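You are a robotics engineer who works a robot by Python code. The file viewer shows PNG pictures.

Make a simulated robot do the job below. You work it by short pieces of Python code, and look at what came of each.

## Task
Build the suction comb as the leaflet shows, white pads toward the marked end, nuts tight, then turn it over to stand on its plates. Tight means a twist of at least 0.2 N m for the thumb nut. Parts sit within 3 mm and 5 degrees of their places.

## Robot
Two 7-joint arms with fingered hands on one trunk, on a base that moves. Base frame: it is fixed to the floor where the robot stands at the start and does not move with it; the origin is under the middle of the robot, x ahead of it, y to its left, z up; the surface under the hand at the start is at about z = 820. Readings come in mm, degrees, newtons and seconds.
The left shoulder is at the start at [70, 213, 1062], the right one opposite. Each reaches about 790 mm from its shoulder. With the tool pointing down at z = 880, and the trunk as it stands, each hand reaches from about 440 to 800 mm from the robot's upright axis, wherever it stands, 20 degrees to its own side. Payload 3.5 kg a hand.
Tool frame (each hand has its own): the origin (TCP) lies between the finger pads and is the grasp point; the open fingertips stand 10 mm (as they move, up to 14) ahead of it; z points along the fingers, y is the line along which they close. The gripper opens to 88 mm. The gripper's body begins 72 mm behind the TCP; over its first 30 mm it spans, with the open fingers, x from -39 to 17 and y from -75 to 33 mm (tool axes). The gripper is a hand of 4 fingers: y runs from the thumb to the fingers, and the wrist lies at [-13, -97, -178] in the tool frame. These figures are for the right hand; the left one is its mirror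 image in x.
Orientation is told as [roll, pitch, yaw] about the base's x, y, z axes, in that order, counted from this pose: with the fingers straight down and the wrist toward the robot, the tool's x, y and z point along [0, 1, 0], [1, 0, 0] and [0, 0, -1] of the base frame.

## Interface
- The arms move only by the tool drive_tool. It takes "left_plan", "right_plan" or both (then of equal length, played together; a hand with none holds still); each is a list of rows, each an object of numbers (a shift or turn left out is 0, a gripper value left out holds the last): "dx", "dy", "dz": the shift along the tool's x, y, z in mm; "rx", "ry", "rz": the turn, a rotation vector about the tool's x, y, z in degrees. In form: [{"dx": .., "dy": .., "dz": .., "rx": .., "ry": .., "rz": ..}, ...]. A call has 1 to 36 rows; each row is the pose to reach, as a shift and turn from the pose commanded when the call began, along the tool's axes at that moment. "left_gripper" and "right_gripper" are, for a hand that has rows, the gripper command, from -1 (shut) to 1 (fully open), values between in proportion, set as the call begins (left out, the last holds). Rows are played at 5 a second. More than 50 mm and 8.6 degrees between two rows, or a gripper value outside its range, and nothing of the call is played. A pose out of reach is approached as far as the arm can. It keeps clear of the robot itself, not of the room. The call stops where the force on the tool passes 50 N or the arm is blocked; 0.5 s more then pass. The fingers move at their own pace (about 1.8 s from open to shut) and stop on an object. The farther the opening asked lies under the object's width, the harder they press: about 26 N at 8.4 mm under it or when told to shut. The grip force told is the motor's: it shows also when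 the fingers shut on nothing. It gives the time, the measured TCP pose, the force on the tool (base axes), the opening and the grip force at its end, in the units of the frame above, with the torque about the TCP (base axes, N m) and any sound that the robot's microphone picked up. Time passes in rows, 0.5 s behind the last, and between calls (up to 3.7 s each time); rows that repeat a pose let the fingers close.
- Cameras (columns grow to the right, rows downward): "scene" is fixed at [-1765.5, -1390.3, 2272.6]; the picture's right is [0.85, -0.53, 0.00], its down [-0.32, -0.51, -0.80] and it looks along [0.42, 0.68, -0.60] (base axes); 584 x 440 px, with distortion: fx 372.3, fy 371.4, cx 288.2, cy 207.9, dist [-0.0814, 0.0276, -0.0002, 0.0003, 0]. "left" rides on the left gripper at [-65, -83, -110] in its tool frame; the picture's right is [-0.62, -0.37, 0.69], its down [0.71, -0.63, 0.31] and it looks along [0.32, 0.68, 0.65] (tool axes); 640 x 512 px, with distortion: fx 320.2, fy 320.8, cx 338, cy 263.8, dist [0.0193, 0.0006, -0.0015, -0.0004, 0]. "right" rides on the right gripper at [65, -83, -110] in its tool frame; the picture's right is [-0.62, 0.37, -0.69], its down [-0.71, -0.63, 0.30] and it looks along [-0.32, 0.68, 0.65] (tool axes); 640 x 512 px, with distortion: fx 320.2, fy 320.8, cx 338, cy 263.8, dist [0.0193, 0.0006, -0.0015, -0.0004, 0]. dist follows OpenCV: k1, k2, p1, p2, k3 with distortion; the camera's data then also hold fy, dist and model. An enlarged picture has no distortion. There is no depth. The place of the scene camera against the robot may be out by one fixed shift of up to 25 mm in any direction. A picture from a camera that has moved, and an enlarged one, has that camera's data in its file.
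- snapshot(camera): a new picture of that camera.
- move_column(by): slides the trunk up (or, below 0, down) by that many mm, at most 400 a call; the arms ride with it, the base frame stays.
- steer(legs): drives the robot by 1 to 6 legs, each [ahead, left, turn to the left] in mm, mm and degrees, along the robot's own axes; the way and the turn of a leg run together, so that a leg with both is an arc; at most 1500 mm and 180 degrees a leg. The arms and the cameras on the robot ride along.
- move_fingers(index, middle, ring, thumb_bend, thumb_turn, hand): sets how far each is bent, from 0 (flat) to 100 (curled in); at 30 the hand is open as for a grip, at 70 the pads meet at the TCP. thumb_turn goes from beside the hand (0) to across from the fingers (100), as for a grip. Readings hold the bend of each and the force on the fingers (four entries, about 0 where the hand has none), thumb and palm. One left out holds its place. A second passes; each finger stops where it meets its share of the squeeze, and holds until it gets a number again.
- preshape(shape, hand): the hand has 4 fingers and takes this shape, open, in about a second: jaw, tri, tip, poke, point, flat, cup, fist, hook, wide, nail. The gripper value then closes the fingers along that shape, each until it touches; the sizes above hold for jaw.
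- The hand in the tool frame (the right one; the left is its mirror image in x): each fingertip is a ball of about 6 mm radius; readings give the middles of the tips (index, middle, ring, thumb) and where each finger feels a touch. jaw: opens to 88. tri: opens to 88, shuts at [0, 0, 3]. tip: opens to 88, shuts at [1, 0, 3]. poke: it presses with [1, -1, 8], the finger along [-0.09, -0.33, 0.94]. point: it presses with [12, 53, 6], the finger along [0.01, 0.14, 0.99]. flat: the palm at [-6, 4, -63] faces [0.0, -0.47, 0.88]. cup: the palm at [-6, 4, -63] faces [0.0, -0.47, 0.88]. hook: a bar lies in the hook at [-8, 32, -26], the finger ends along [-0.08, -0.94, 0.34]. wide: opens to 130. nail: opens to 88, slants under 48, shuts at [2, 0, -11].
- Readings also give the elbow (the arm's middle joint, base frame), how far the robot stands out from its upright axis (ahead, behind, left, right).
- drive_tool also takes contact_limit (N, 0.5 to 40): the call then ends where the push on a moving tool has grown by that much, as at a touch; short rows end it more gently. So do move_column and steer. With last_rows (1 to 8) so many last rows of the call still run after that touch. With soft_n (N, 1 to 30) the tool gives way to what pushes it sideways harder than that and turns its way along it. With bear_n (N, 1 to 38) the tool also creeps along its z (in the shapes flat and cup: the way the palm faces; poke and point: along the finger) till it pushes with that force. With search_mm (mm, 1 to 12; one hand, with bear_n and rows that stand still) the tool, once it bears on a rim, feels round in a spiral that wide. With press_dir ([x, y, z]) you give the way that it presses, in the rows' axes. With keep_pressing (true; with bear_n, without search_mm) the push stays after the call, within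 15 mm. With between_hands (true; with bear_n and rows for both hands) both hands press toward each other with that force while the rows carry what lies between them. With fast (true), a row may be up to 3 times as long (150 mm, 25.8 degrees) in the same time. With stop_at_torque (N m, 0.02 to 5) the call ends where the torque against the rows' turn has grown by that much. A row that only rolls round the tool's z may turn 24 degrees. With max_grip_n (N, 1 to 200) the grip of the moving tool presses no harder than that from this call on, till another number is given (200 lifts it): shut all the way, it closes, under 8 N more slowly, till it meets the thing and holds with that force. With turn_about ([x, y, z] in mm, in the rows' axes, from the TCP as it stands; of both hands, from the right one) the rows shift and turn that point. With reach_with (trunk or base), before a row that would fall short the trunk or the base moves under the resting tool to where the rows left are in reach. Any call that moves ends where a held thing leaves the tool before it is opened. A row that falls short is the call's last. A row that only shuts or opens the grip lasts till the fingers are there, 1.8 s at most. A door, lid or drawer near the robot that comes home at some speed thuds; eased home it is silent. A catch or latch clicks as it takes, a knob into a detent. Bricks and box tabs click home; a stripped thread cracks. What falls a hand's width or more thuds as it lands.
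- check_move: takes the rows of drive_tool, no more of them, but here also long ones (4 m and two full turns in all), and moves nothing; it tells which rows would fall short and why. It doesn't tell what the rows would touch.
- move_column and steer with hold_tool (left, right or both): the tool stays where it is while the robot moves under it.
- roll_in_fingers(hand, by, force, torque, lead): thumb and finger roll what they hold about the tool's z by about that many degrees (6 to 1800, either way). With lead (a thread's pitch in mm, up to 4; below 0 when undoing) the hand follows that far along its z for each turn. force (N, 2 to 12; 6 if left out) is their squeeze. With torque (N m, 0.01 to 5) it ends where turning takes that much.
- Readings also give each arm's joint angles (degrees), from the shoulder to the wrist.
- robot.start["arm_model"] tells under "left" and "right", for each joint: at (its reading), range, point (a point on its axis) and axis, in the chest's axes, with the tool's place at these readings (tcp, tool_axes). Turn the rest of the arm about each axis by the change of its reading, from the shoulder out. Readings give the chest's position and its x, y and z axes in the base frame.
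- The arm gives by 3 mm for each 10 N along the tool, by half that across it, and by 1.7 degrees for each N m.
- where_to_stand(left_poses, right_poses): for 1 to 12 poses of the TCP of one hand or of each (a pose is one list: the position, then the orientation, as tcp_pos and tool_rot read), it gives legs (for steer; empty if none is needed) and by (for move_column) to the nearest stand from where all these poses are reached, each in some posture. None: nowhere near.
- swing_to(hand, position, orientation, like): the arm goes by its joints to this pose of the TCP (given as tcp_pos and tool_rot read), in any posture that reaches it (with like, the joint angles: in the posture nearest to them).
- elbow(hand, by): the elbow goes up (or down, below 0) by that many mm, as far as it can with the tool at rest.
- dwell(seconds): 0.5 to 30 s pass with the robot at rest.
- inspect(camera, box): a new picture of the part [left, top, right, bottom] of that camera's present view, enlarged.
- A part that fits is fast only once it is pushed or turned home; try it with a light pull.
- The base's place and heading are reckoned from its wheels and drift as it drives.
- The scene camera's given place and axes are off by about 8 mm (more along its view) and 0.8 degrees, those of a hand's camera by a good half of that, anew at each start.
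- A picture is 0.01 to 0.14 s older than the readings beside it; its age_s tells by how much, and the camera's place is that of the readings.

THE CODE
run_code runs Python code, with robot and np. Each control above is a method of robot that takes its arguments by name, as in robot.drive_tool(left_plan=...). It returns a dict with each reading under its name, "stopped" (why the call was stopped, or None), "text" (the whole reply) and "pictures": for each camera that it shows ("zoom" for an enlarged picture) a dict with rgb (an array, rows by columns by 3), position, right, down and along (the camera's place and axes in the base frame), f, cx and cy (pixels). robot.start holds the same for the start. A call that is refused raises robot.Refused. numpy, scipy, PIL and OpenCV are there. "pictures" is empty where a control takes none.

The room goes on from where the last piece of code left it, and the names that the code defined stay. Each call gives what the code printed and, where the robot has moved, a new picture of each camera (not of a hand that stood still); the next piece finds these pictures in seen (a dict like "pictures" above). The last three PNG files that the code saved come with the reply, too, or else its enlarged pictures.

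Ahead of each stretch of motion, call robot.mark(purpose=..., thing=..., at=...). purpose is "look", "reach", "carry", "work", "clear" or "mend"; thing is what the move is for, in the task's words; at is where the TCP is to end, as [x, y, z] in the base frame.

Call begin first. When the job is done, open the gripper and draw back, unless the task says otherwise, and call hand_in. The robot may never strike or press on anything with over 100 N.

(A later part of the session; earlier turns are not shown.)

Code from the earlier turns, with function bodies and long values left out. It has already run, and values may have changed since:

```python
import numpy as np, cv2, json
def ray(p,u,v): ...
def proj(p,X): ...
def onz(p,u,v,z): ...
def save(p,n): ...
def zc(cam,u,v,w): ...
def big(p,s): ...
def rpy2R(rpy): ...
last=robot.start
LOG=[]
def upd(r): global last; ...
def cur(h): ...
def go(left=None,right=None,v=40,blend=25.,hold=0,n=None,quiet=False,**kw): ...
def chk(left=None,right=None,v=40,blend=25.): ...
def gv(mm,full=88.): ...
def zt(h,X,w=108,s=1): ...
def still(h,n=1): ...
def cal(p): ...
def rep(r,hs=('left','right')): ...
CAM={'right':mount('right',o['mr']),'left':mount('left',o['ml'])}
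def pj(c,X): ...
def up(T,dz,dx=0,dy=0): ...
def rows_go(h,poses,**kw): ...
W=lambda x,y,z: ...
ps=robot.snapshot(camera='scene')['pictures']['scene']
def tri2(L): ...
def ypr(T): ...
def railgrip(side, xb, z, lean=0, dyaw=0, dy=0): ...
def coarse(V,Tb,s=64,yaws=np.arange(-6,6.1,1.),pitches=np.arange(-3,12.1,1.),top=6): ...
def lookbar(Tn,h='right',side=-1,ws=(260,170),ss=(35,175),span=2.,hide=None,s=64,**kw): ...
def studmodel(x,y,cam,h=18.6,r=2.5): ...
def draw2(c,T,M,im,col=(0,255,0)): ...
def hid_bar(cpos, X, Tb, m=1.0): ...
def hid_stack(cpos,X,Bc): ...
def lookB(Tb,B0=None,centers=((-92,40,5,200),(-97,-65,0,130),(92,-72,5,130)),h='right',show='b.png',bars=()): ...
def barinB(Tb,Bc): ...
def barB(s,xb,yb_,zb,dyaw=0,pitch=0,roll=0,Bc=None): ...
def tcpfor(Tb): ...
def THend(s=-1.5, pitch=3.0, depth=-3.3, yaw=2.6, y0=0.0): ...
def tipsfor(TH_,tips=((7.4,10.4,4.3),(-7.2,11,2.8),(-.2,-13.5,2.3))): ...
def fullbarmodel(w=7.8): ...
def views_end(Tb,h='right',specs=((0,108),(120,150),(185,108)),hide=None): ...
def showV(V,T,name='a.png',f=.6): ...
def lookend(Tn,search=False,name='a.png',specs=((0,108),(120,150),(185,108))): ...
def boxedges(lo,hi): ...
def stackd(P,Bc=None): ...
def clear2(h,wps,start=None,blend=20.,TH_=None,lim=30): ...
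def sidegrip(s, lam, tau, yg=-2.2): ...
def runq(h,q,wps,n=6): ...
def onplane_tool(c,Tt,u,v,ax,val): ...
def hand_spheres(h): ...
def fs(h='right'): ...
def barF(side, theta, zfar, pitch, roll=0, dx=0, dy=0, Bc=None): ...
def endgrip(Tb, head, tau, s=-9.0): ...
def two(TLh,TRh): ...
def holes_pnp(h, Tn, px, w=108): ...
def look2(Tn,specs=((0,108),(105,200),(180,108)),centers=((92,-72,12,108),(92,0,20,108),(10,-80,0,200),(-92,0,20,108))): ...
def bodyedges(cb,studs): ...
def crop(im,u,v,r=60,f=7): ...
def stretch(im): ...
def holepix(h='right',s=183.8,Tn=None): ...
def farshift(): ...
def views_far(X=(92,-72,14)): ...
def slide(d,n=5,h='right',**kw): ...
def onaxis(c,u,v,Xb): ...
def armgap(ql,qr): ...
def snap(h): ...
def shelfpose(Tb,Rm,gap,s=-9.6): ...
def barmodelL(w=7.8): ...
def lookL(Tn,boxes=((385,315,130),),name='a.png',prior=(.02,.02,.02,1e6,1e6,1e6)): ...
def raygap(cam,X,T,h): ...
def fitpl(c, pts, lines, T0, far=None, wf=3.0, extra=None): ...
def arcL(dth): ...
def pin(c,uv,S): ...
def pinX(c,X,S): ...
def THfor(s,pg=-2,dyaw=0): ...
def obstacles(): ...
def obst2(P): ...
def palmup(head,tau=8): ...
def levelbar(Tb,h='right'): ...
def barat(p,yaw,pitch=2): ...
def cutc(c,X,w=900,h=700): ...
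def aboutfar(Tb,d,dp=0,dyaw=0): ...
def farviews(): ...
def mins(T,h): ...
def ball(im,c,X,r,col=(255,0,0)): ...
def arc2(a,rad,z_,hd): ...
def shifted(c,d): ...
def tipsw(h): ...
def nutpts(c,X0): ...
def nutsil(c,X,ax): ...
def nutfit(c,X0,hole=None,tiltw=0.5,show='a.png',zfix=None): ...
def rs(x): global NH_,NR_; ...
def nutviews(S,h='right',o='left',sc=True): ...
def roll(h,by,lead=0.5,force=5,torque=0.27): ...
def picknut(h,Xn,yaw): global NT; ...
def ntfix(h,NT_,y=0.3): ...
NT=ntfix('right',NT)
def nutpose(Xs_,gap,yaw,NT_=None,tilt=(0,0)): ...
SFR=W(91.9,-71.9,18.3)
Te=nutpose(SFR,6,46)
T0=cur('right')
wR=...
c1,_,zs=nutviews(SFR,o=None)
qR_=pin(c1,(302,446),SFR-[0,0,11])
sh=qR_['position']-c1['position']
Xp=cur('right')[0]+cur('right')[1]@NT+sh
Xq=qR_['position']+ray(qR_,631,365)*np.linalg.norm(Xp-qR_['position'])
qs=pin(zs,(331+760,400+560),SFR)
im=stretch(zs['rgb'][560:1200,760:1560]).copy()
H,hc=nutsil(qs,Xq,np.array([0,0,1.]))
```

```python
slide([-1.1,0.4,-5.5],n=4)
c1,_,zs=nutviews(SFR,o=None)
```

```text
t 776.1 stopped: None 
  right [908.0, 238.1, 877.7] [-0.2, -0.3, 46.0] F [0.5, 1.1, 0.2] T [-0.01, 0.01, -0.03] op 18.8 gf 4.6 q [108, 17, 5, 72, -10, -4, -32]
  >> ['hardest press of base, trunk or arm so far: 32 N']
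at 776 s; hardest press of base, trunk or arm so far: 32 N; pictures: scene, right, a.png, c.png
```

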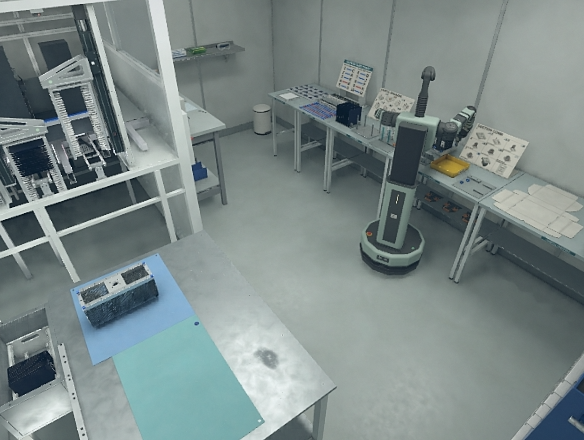

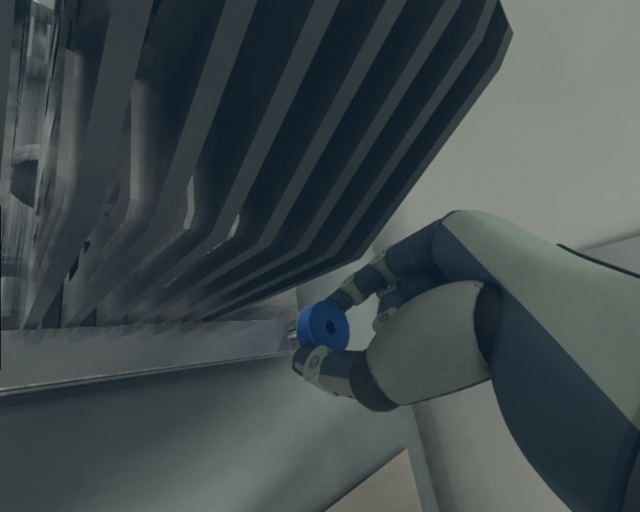

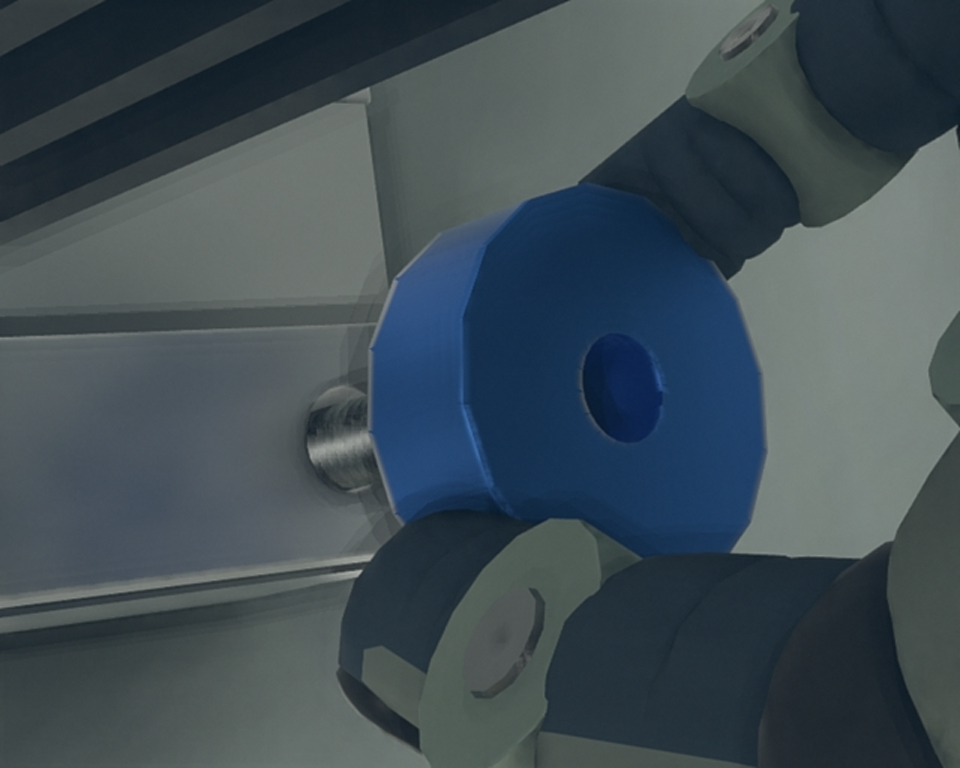

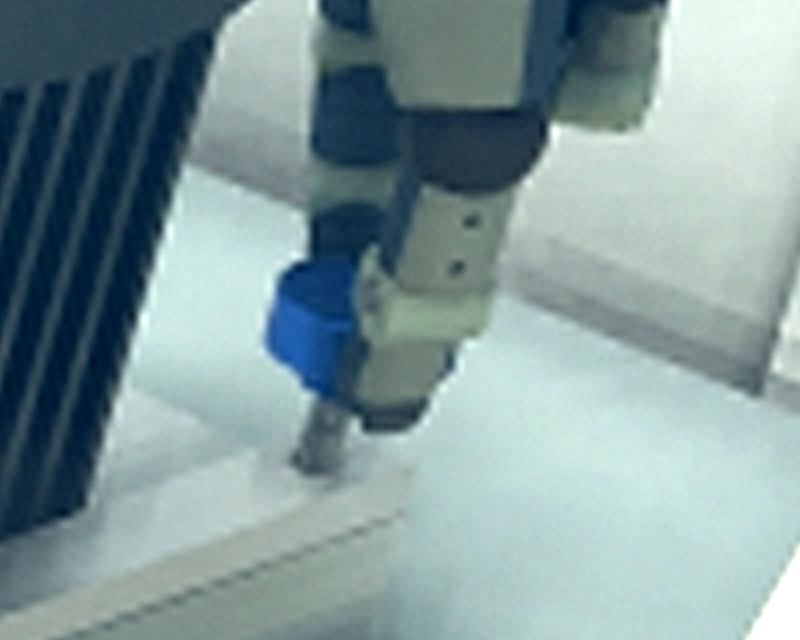

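```python
sc_prev=pj(qs,np.array([Xq]))[0][0]+[2.5,0]
def reloff(c1,base,hole,S,NT_=None,h='right'):
    q=pin(c1,base,S-[0,0,11]);sh=q['position']-c1['position'];Xp=cur(h)[0]+cur(h)[1]@NT+sh
    Xq=q['position']+ray(q,*hole)*np.linalg.norm(Xp-q['position']);print('shift',sh.round(1),'own',(Xq-S).round(2));return q,Xq
qR_,Xq2=reloff(c1,(337,441),(622,388),SFR)
print(tri2([(qR_,(622,388)),(qs,sc_prev+[-5,31])])[0]-SFR)
```

```text
shift [ 0.  -0.4 -0. ] own [ 0.61 -1.47 16.83]
[ 0.32 -1.64 17.38]
at 776 s; hardest press of base, trunk or arm so far: 32 N; pictures: none, as the robot has not moved
```

```python
slide([-0.4,1.5,0],n=2)
c1,_,zs=nutviews(SFR,o=None)
```

```text
t 776.7 stopped: None 
  right [906.5, 240.5, 876.8] [-0.2, -0.3, 46.0] F [-0.4, 0.1, -0.4] T [0.01, -0.02, 0.01] op 18.8 gf 5.0 q [108, 16, 6, 72, -10, -4, -32]
  >> ['hardest press of base, trunk or arm so far: 32 N']
at 777 s; hardest press of base, trunk or arm so far: 32 N; pictures: scene, a.png, c.png
```

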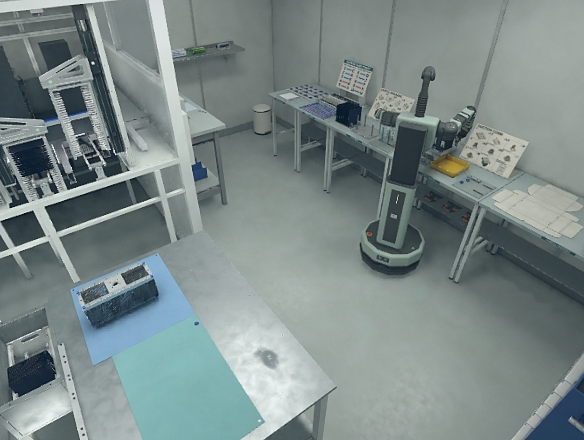

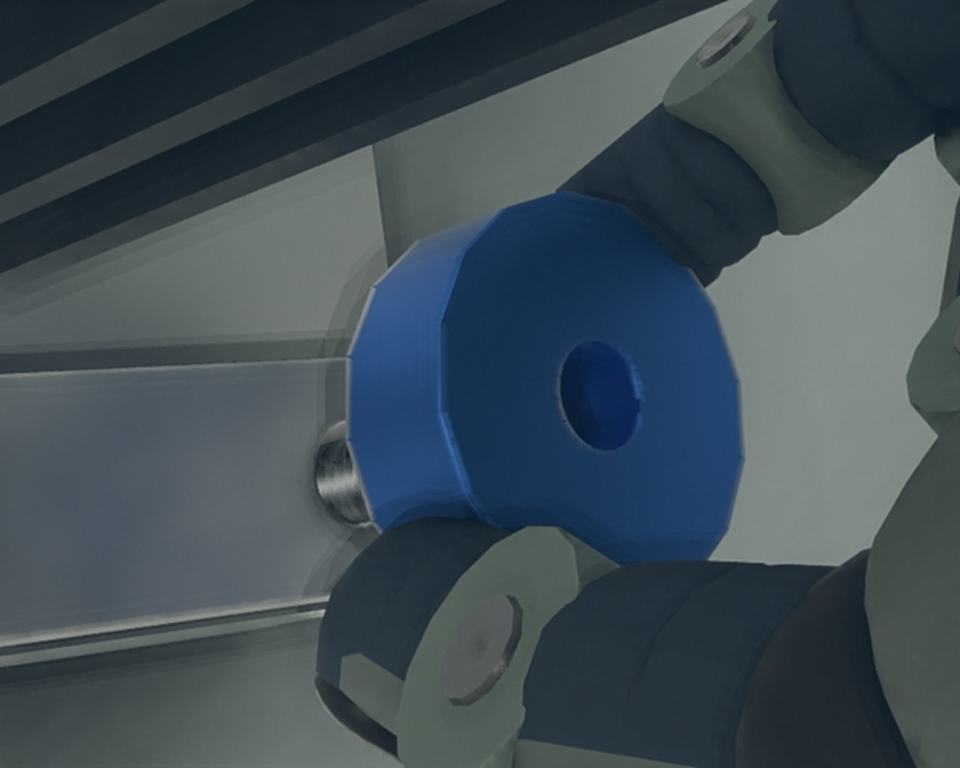

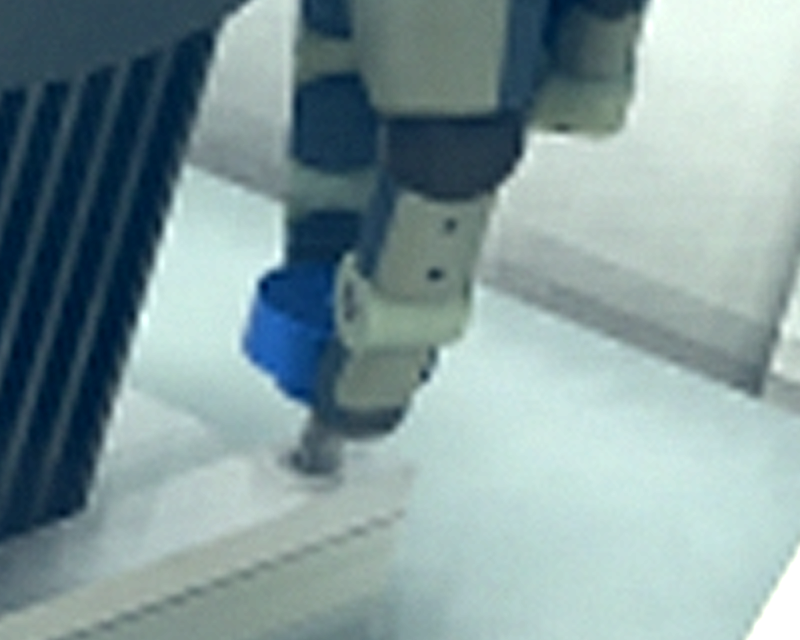

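```python
qR_,Xq3=reloff(c1,(346,476),(600,395),SFR)
print(tri2([(qR_,(600,395)),(qs,sc_prev+[-28,36])]) [0]-SFR)
```

```text
shift [-0.1 -0.7 -0.1] own [-0.95  0.73 15.87]
[-0.98  0.68 16.  ]
at 777 s; hardest press of base, trunk or arm so far: 32 N; pictures: none, as the robot has not moved
```

```python
T0=cur('right');z0=T0[0][2]
r=rows_go('right',[(T0[0]+[0.4,-0.1,0],T0[1])]*14,bear_n=2.5);fs()
c1,_,zs=nutviews(SFR,o=None)
```

```text
t 779.7 stopped: None 
  right [907.4, 240.5, 866.7] [-0.2, -0.3, 46.0] F [0.7, -1.2, 3.3] T [-0.03, 0.0, -0.01] op 17.0 gf 5.0 q [106, 16, 6, 70, -10, -3, -32]
  >> ['hardest press of base, trunk or arm so far: 32 N']
  t 779.7 [61.0, 99.0, 100.0, 63.0, 100.0] [[-0.1, 15.5, 3.4], [-6.9, -3.6, -47.9], [-20.3, -3.9, -53.7], [-0.7, -17.3, 3.3]] 17.0 5.0 [4.9, 0.0, 0.2, 0.0, 5.6, 0.1]
at 780 s; hardest press of base, trunk or arm so far: 32 N; pictures: scene, right, a.png, c.png
```

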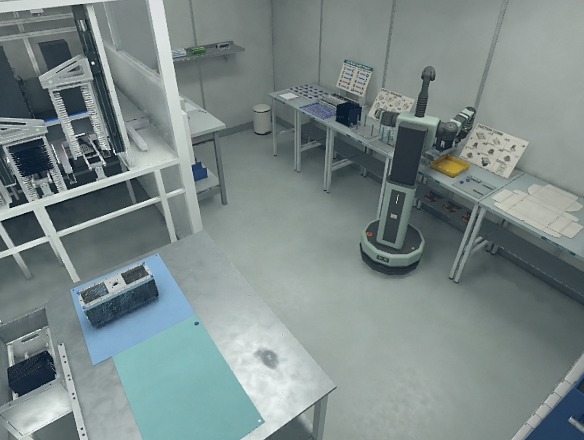

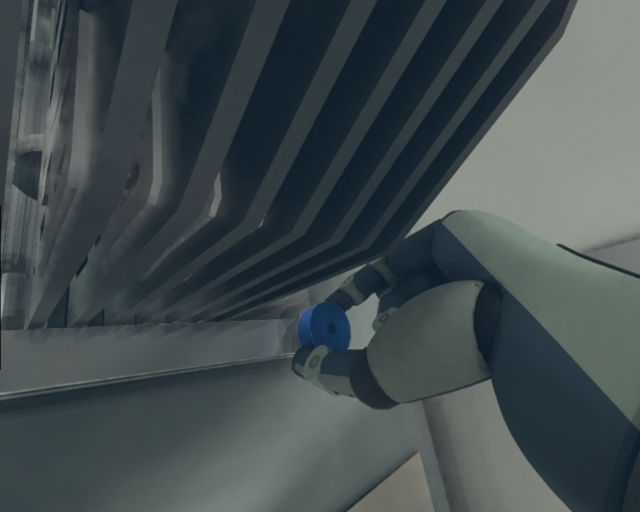

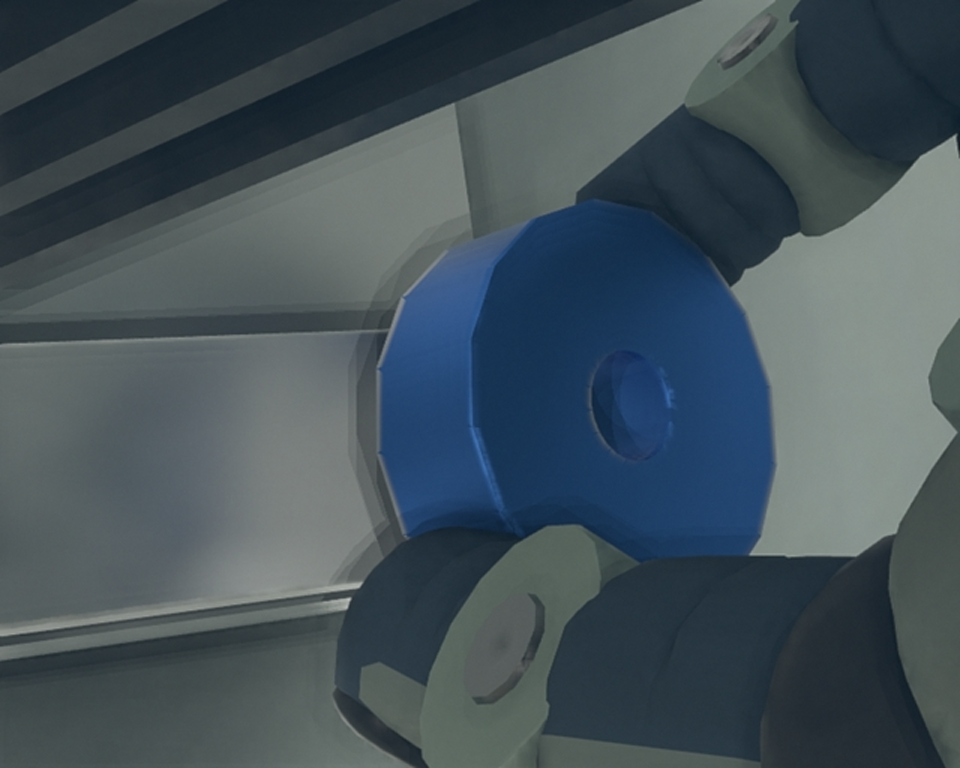

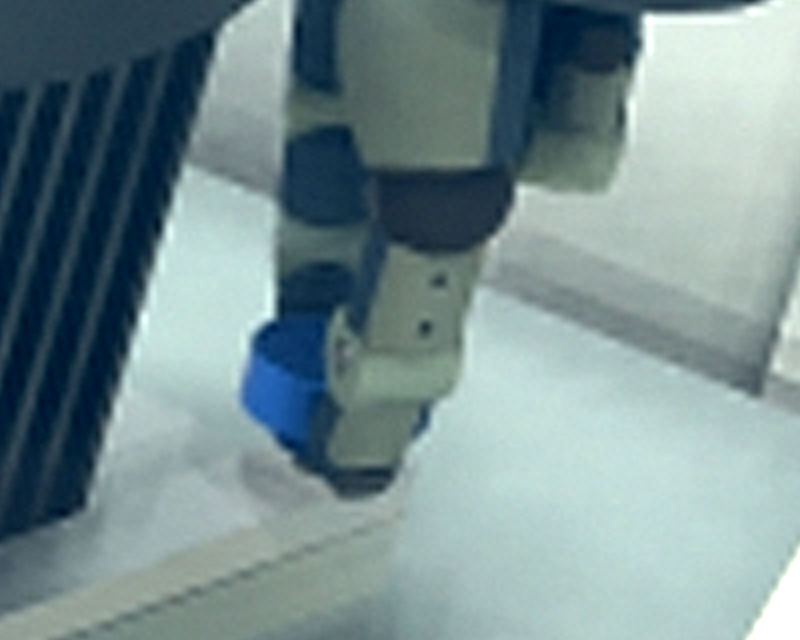

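```python
robot.mark(purpose='work',thing='thumb nut 2',at=(cur('right')[0]-[0,0,3]).round().tolist())
def roll(h,by,lead=0.6,force=6,**kw):
    r=upd(robot.roll_in_fingers(hand=h,by=by,force=force,lead=lead,**kw));rep(r,[h]);fs(h);return r
roll('right',1400)
c1,_,zs=nutviews(SFR,o=None)
```

```text
t 839.0 stopped: None 
  right [907.7, 240.1, 864.0] [-0.2, -0.3, 46.0] F [-1.1, 0.3, -0.1] T [-0.02, -0.01, -0.02] op 25.1 gf 0.0 q [105, 16, 6, 70, -10, -3, -32]
  >> ['hardest press of base, trunk or arm so far: 32 N', 'fingers rolled: 1187.0', 'strokes: 30']
  t 839.0 [56.0, 94.0, 97.0, 59.0, 100.0] [[0.3, 19.9, 4.1], [-6.3, -3.3, -40.5], [-21.4, -4.2, -49.6], [0.2, -20.8, 2.9]] 25.1 0.0 [0.0, 0.0, 0.0, 0.1, 0.1, 0.0]
at 839 s; hardest press of base, trunk or arm so far: 32 N; pictures: scene, right, a.png, c.png
```

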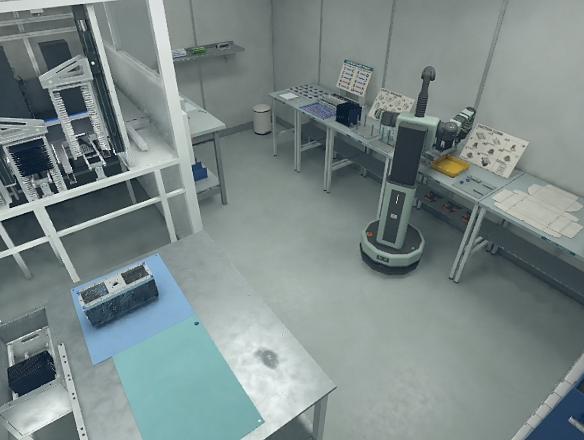

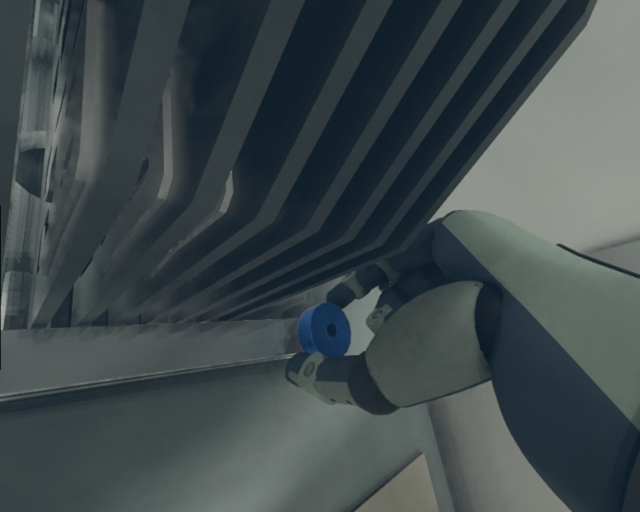

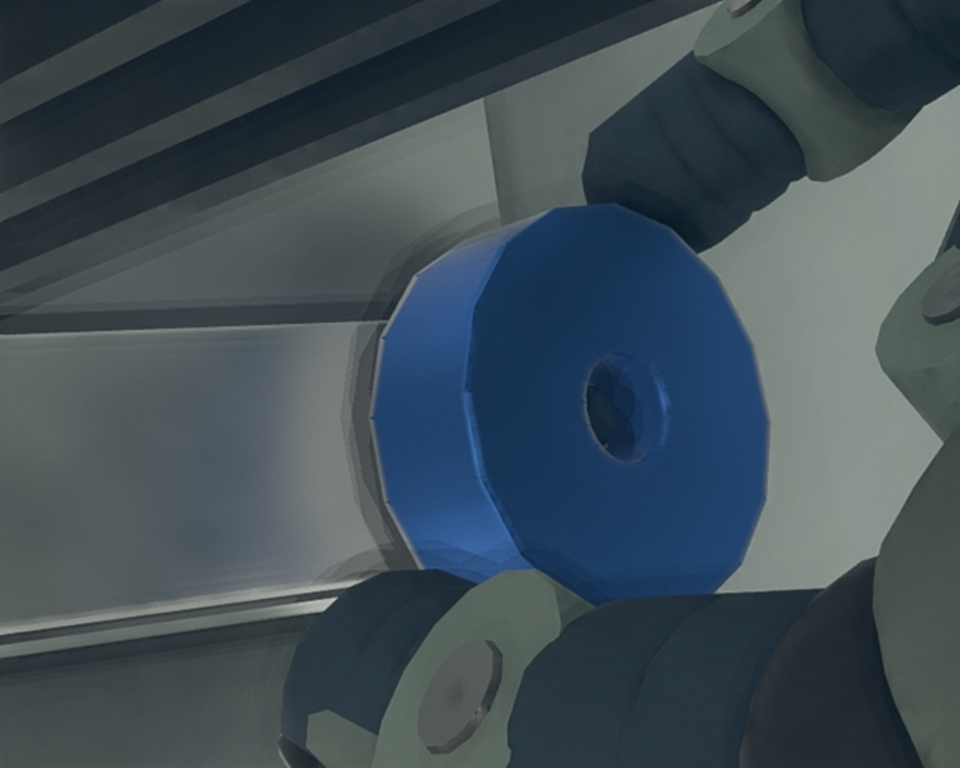

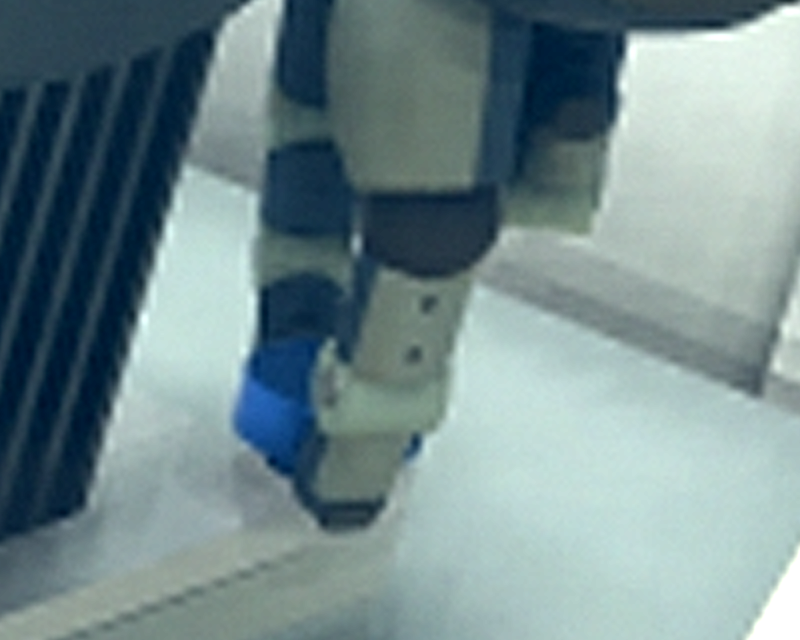

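```python
cprev=c1
roll('right',300,lead=0.3)
c1,_,zs=nutviews(SFR,o=None)
```

```text
t 851.8 stopped: it turns too hard, or the strokes slip, at about 0.15 N m 
  right [907.8, 239.9, 864.0] [-0.2, -0.4, 45.9] F [0.2, -0.8, 0.2] T [0.0, 0.02, -0.03] op 28.9 gf 0.1 q [105, 16, 6, 70, -10, -3, -32]
  >> ['hardest press of base, trunk or arm so far: 32 N', 'fingers rolled: 165.0', 'strokes: 5', 'stopped: it turns too hard, or the strokes slip, at about 0.15 N m']
  t 851.8 [56.0, 94.0, 96.0, 55.0, 100.0] [[0.3, 19.9, 4.1], [-6.3, -3.3, -40.5], [-20.9, -6.1, -47.4], [-0.2, -21.2, 2.0]] 28.9 0.1 [0.0, 0.0, 0.0, 0.1, 0.0, 0.0]
at 852 s; hardest press of base, trunk or arm so far: 32 N; pictures: scene, right, a.png, c.png
```

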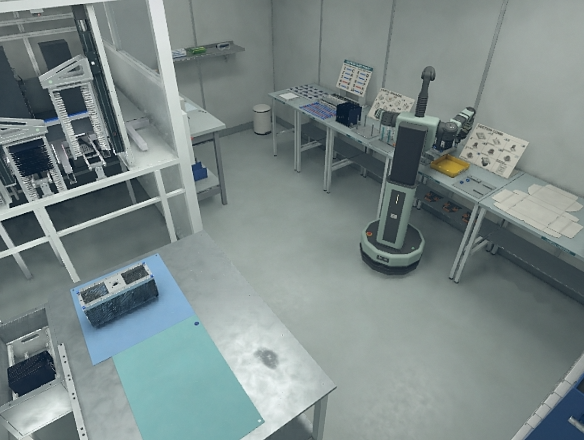

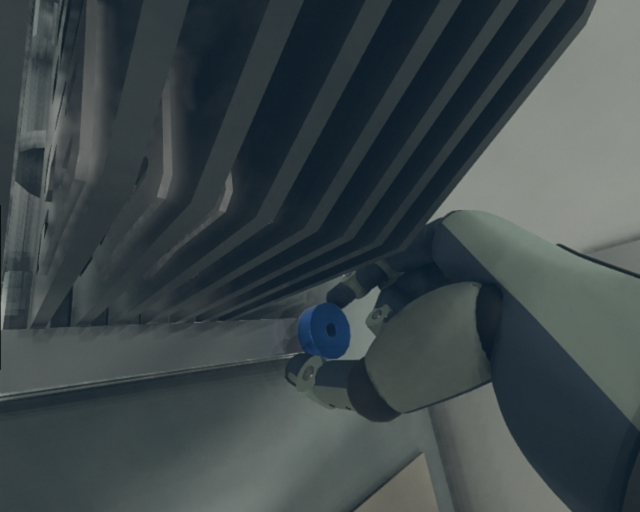

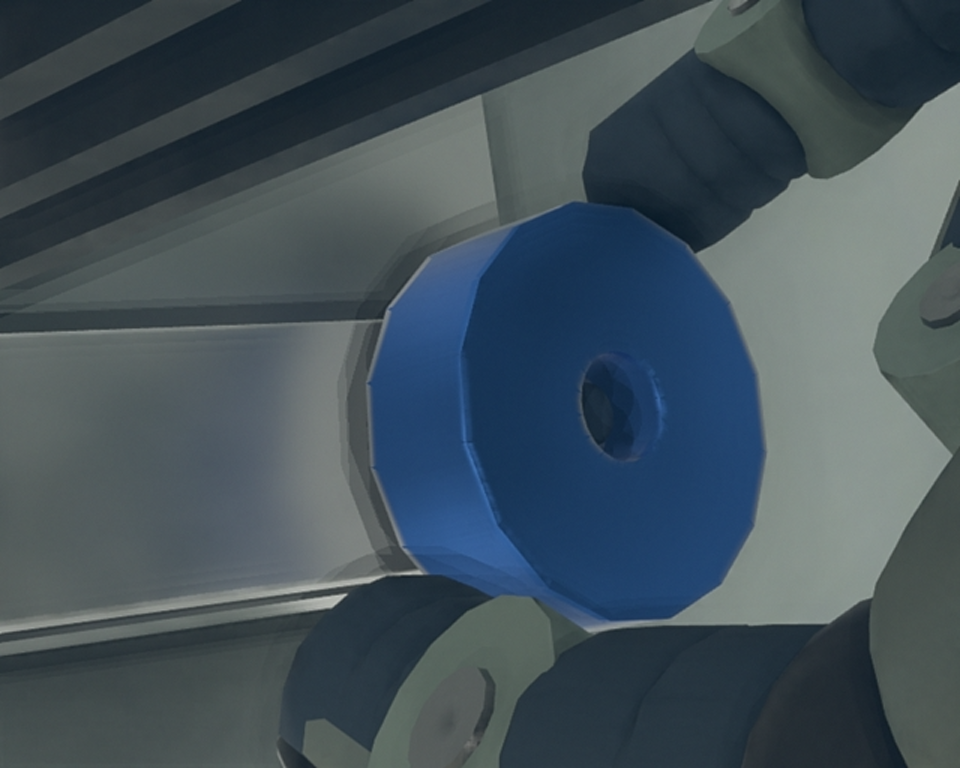

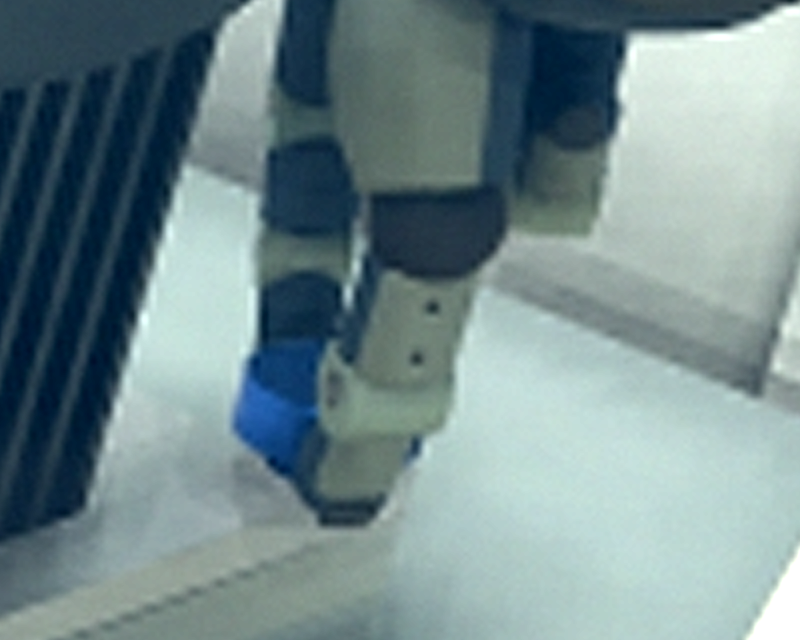

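```python
X,ax,tl=nutfit(c1,cur('right')[0]+[0,0,2],tiltw=5);T0=cur('right');nt=T0[1].T@(X-T0[0]);print(X,nt,tl)
for yw in (52,46,40,35,30,25,20):
    T=(T0[0],rpy2R([0,0,yw]));Sp,Sr=hand_spheres('right');o=obst2(T[0]+Sp@T[1].T);print(yw,{n:(round((o[n]-Sr).min()),int((o[n]-Sr).argmin())) for n in('stack','leaflet')})
for yw in (-30,-45,-55,-60,-65,-70):
    T=(W(-91.9,-71.9,20),rpy2R([0,0,yw]));o=obst2(T[0]+Sp@T[1].T);print(yw,{n:(round((o[n]-Sr).min()),int((o[n]-Sr).argmin())) for n in('stack',)})
```

```text
[909.02 239.   865.11] [-1.51  0.21 -1.11] [ 0.  -0.5]
52 {'stack': (23, 18), 'leaflet': (15, 20)}
46 {'stack': (21, 18), 'leaflet': (20, 20)}
40 {'stack': (20, 18), 'leaflet': (26, 20)}
35 {'stack': (14, 22), 'leaflet': (31, 20)}
30 {'stack': (6, 22), 'leaflet': (35, 20)}
25 {'stack': (-3, 22), 'leaflet': (41, 20)}
20 {'stack': (-11, 22), 'leaflet': (46, 20)}
-30 {'stack': (12, 9)}
-45 {'stack': (16, 9)}
-55 {'stack': (19, 22)}
-60 {'stack': (9, 22)}
-65 {'stack': (0, 22)}
-70 {'stack': (-8, 22)}
at 852 s; hardest press of base, trunk or arm so far: 32 N; pictures: a.png
```

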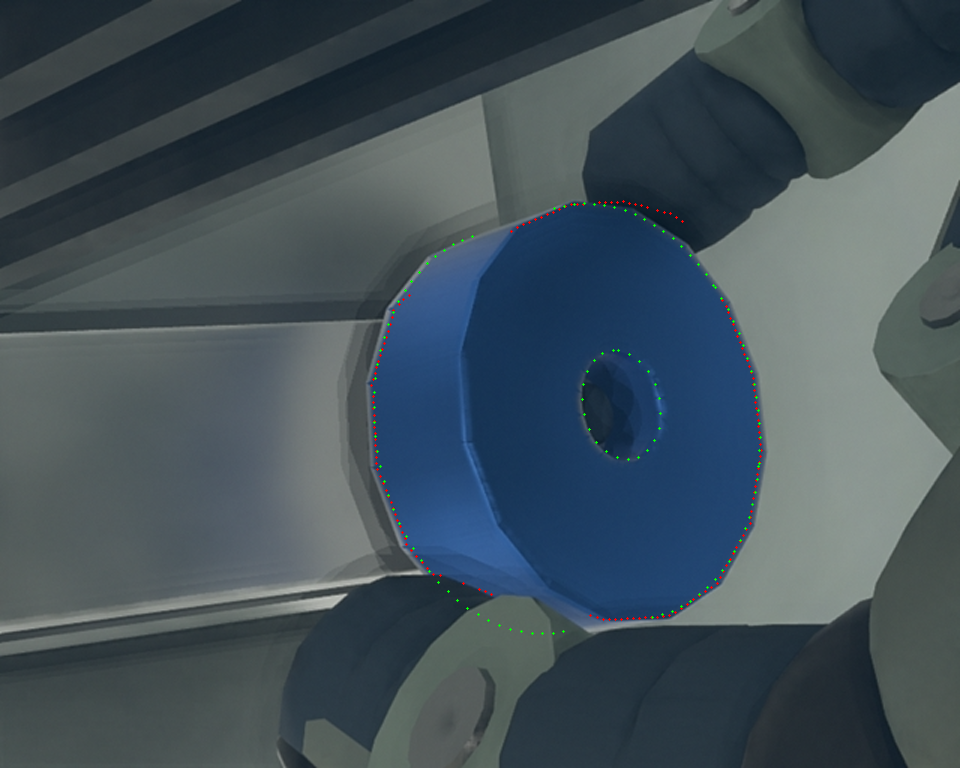

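```python
def wturn(h,deg,step=2.,tq=0.28,about=(0,0,0),hold=2):
    n=int(np.ceil(deg/step));rows=[dict(rz=float(deg*k/n)) for k in range(1,n+1)];rows+=[rows[-1]]*hold
    r=upd(robot.drive_tool(**{h+'_plan':rows},stop_at_torque=tq));rep(r,[h]);fs(h);return r
Tw_=(T0[0]+T0[1]@[-1.1,0,0],rpy2R([0,0,53]))
r=go(right=[Tw_],n=3)
r=upd(robot.drive_tool(**still('right',3),right_gripper=-1,max_grip_n=16));rep(r,['right']);fs()
ca=cal(zt('right',X,130,1.5))
r=wturn('right',20)
cb=cal(zt('right',X,130,1.5));save(np.hstack([ca['rgb'],cb['rgb']]),'a.png')
```

```text
t 852.8 stopped: None 
  right [907.5, 239.5, 865.6] [-0.2, 0.3, 52.9] F [0.0, -0.7, -0.4] T [0.0, 0.02, 0.01] op 29.5 gf 0.0 q [104, 17, 4, 66, -16, -8, -37]
  >> ['hardest press of base, trunk or arm so far: 32 N']
t 854.5 stopped: None 
  right [907.5, 238.8, 865.5] [-0.2, 0.3, 52.9] F [-1.5, 1.4, 0.7] T [-0.01, -0.06, 0.01] op 20.5 gf 9.5 q [104, 17, 5, 66, -16, -8, -36]
  >> ['hardest press of base, trunk or arm so far: 32 N']
  t 854.5 [61.0, 99.0, 100.0, 60.0, 100.0] [[-0.3, 15.4, 4.0], [-6.9, -3.0, -47.3], [-21.0, -5.6, -52.9], [-0.1, -17.3, 2.0]] 20.5 9.5 [8.2, 0.0, 0.1, 0.0, 8.0, 0.1]
t 857.4 stopped: None 
  right [908.2, 239.5, 864.6] [-0.1, 0.5, 32.7] F [0.4, -0.4, 0.1] T [0.0, 0.0, 0.07] op 20.4 gf 7.5 q [107, 14, 8, 73, 0, 2, -20]
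  >> ['hardest press of base, trunk or arm so far: 32 N']
  t 857.4 [62.0, 100.0, 100.0, 60.0, 100.0] [[1.2, 14.3, 3.4], [-7.4, -1.5, -49.4], [-21.9, -4.4, -55.4], [-0.1, -17.3, 2.0]] 20.4 7.5 [11.4, 0.0, 0.0, 0.0, 11.5, 0.0]
at 857 s; hardest press of base, trunk or arm so far: 32 N; pictures: scene, right, a.png
```

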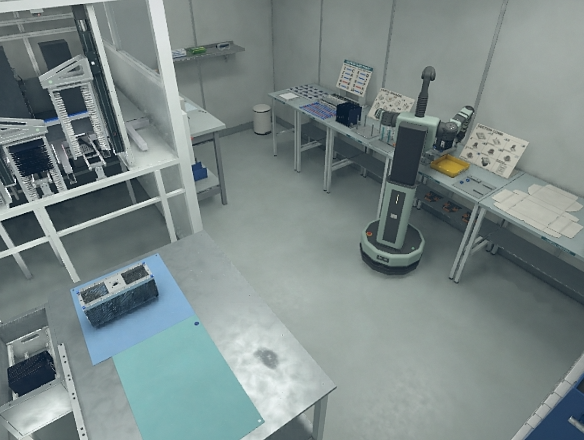

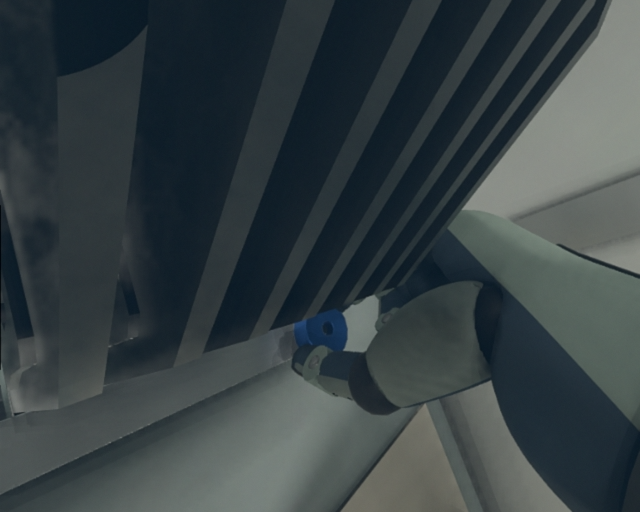

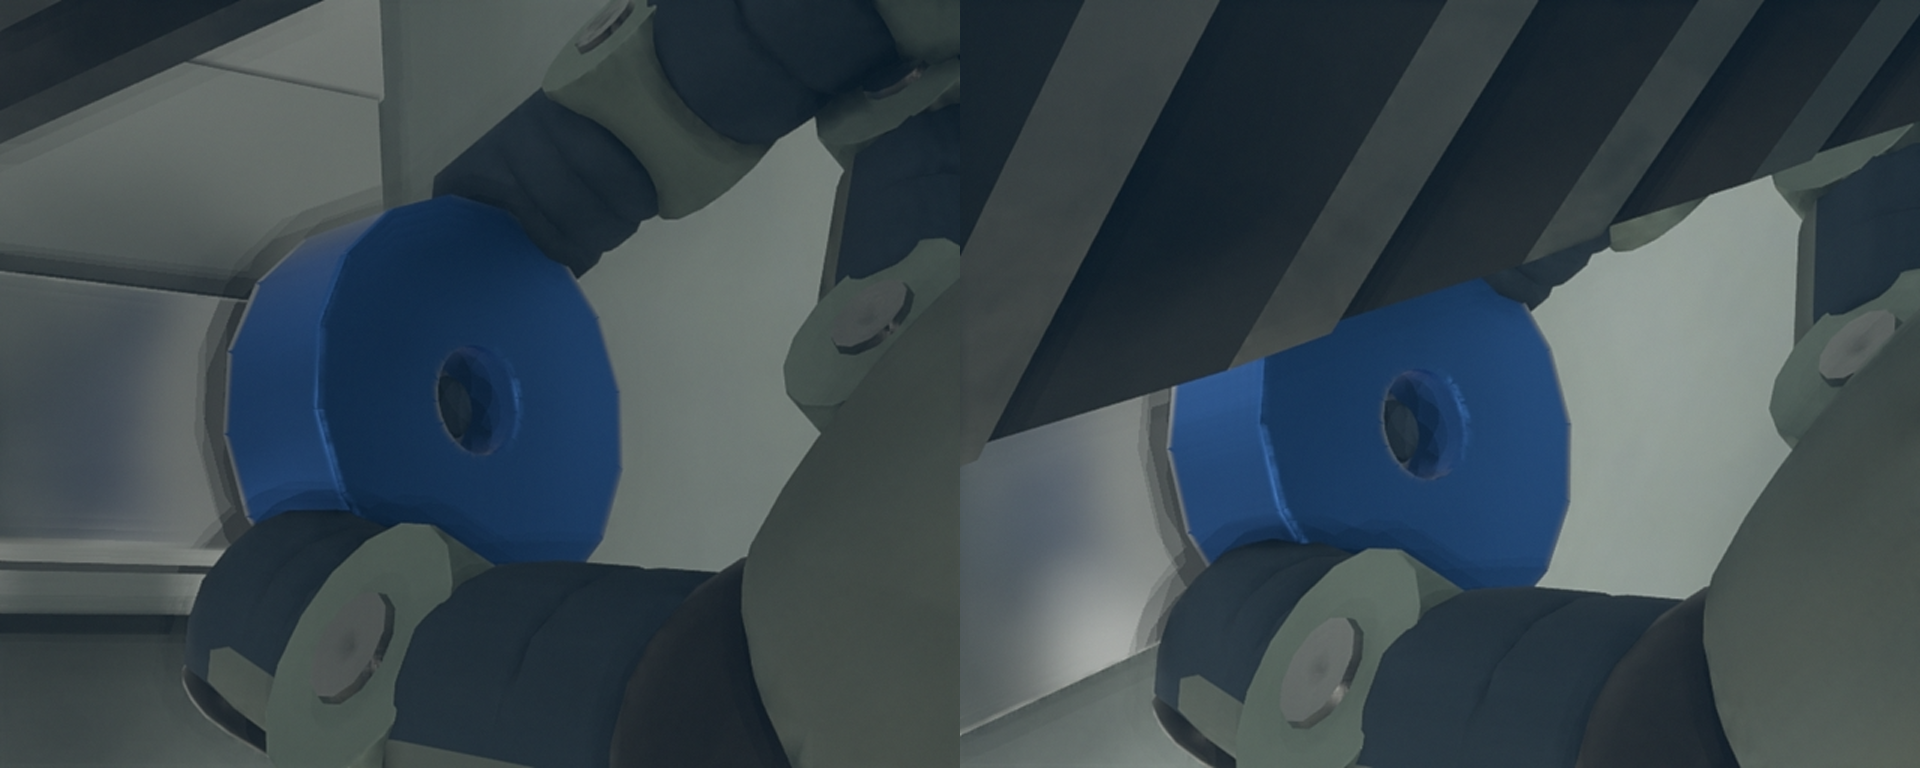

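```python
def stroke(h,back,deg,tq=0.27,grip=16):
    n=int(np.ceil(back/7));rows=[dict(rz=0.)]*2+[dict(rz=-float(back*k/n)) for k in range(1,n+1)]
    upd(robot.drive_tool(**{h+'_plan':rows,h+'_gripper':gv(33)}))
    upd(robot.drive_tool(**still(h,3),**{h+'_gripper':-1},max_grip_n=grip));t0=last[h+'_torque'][2];y0=last[h+'_tool_rot'][2]
    n=int(np.ceil(deg/2.5));rows=[dict(rz=float(deg*k/n)) for k in range(1,n+1)];rows+=[rows[-1]]*2
    r=upd(robot.drive_tool(**{h+'_plan':rows},stop_at_torque=tq))
    print(r['time_s'],'yaw',y0,'->',r[h+'_tool_rot'][2],'Tz',t0,'->',r[h+'_torque'][2],'F',r[h+'_wrist_force'],'ff',[r[h+'_finger forces'][j] for j in(0,4)],'tips',r[h+'_fingertips'][0],r[h+'_fingertips'][3],r['stopped'],r.get('heard',''));return r
for i in range(3):
    r=stroke('right',20,20)
    if r['stopped']: break
cb=cal(zt('right',X,130,1.5));save(cb,'a.png')
```

```text
863.9 yaw 53.0 -> 33.0 Tz 0.03 -> 0.07 F [-1.5, 0.5, 0.1] ff [14.0, 14.6] tips [0.3, 14.3, 3.3] [-1.8, -17.2, 1.6] None 
871.0 yaw 52.8 -> 33.4 Tz -0.08 -> 0.03 F [-3.5, 8.4, -0.5] ff [9.4, 4.5] tips [2.0, -0.7, 1.3] [1.5, -8.0, 0.9] None 
878.0 yaw 52.8 -> 33.7 Tz -0.01 -> 0.12 F [-2.1, 6.9, -0.2] ff [17.8, 12.8] tips [0.4, 8.7, 2.8] [-2.2, -18.0, 1.8] None
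at 878 s; hardest press of base, trunk or arm so far: 32 N; pictures: scene, right, a.png
```

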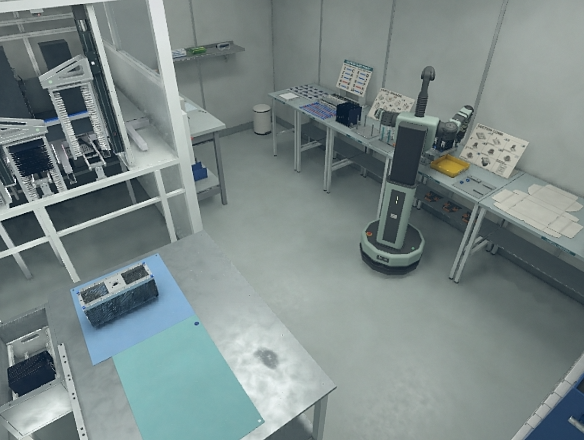

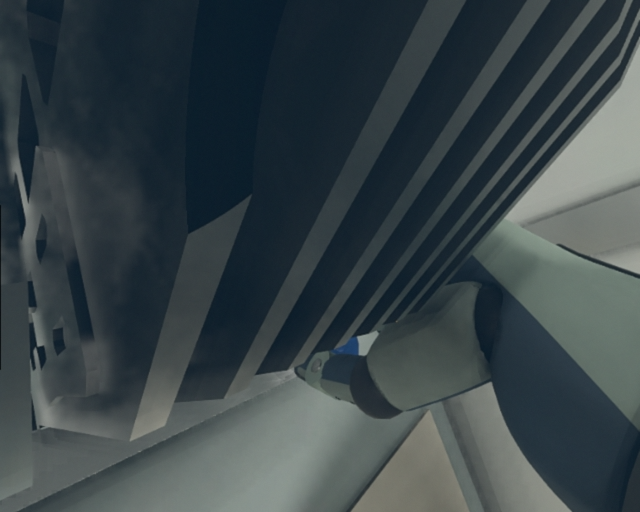

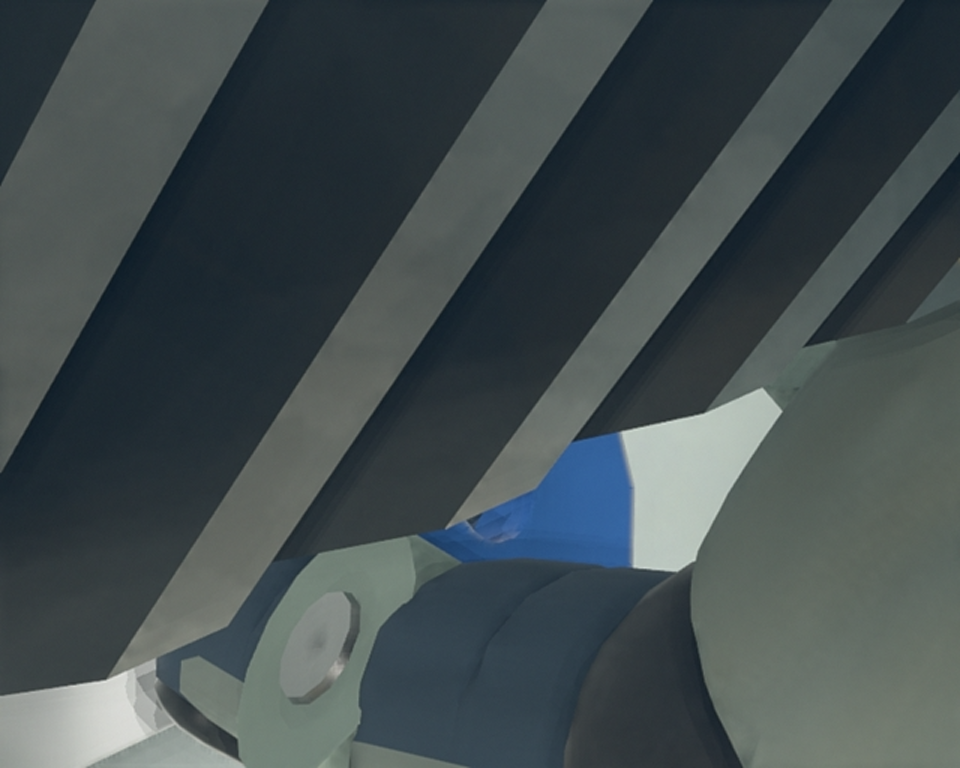

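```python
for L in LOG[-10:]: print(L['time_s'],L['right_tcp_pos'],L['right_tool_rot'],L['right_wrist_force'],L['right_torque'],L['right_opening'],L['right_finger_force'],[L['right_fingertips'][j] for j in(0,3)],[L['right_finger forces'][j] for j in(0,1,2,4,5)])
u,v=proj(ps,W(0,-60,20));z=big(zc('scene',u+1,v+1,22),1.6);save(z,'a.png')
cL=cal(zt('left',W(-91.9,71.9,8),140,1.5));im=cL['rgb'].copy();ball(im,cL,W(-91.9,71.9,18.3),2.1);save(im,'b.png')
cL2=cal(zt('left',W(91.9,71.9,8),108,1.5));im=cL2['rgb'].copy();ball(im,cL2,W(91.9,71.9,18.3),2.1);save(im,'c.png')
```

```text
857.4 [908.2, 239.5, 864.6] [-0.1, 0.5, 32.7] [0.4, -0.4, 0.1] [0.0, 0.0, 0.07] 20.4 7.5 [[1.2, 14.3, 3.4], [-0.1, -17.3, 2.0]] [11.4, 0.0, 0.0, 11.5, 0.0]
859.8 [907.4, 240.1, 863.3] [-0.2, 0.4, 53.1] [0.9, 0.0, 0.7] [-0.04, 0.01, 0.04] 34.3 0.1 [[0.8, 21.8, 2.3], [0.0, -23.3, 1.6]] [0.0, 0.0, 0.0, 0.1, 0.0]
861.7 [907.4, 240.4, 863.5] [-0.1, 0.3, 53.0] [-0.6, 0.3, -0.6] [0.01, 0.0, 0.03] 21.1 11.7 [[0.6, 15.6, 2.6], [0.4, -18.2, 1.8]] [9.2, 0.1, 0.0, 9.1, 0.0]
863.9 [907.5, 241.2, 864.7] [0.0, 0.2, 33.0] [-1.5, 0.5, 0.1] [0.04, 0.01, 0.07] 20.2 16.2 [[0.3, 14.3, 3.3], [-1.8, -17.2, 1.6]] [14.0, 0.0, 0.1, 14.6, 0.1]
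866.2 [908.0, 239.4, 864.9] [-0.3, 0.4, 53.1] [-0.4, 1.0, -0.5] [0.0, -0.01, 0.0] 34.9 0.1 [[-1.2, 22.3, 2.5], [-0.5, -24.0, 2.4]] [0.0, 0.0, 0.1, 0.1, 0.1]
868.1 [908.5, 239.0, 864.3] [-0.2, 0.4, 52.8] [1.3, -1.5, -0.4] [0.0, -0.02, -0.08] 21.0 16.0 [[7.2, 13.2, 3.8], [0.3, -17.6, 1.5]] [13.0, 0.0, 0.1, 13.3, 0.0]
871.0 [901.9, 247.8, 865.8] [0.7, 0.5, 33.4] [-3.5, 8.4, -0.5] [0.14, 0.13, 0.03] 4.0 14.3 [[2.0, -0.7, 1.3], [1.5, -8.0, 0.9]] [9.4, 0.0, 0.0, 4.5, 0.0]
873.8 [906.8, 239.8, 863.5] [0.2, 0.5, 53.1] [-0.3, -0.4, 0.6] [0.01, 0.0, -0.03] 34.4 0.0 [[0.2, 21.9, 3.2], [-0.2, -23.7, 2.6]] [0.1, 0.0, 0.1, 0.0, 0.1]
875.9 [906.9, 240.3, 863.9] [0.1, 0.3, 52.8] [0.2, 1.8, -0.2] [0.0, 0.0, -0.01] 16.5 9.6 [[1.2, 9.9, 2.7], [0.8, -19.2, 1.6]] [8.1, 0.0, 0.0, 6.7, 0.0]
878.0 [905.2, 243.0, 863.5] [0.0, 0.3, 33.7] [-2.1, 6.9, -0.2] [0.0, 0.0, 0.12] 14.4 15.8 [[0.4, 8.7, 2.8], [-2.2, -18.0, 1.8]] [17.8, 0.0, 0.0, 12.8, 0.0]
at 878 s; hardest press of base, trunk or arm so far: 32 N; pictures: a.png, b.png, c.png
```

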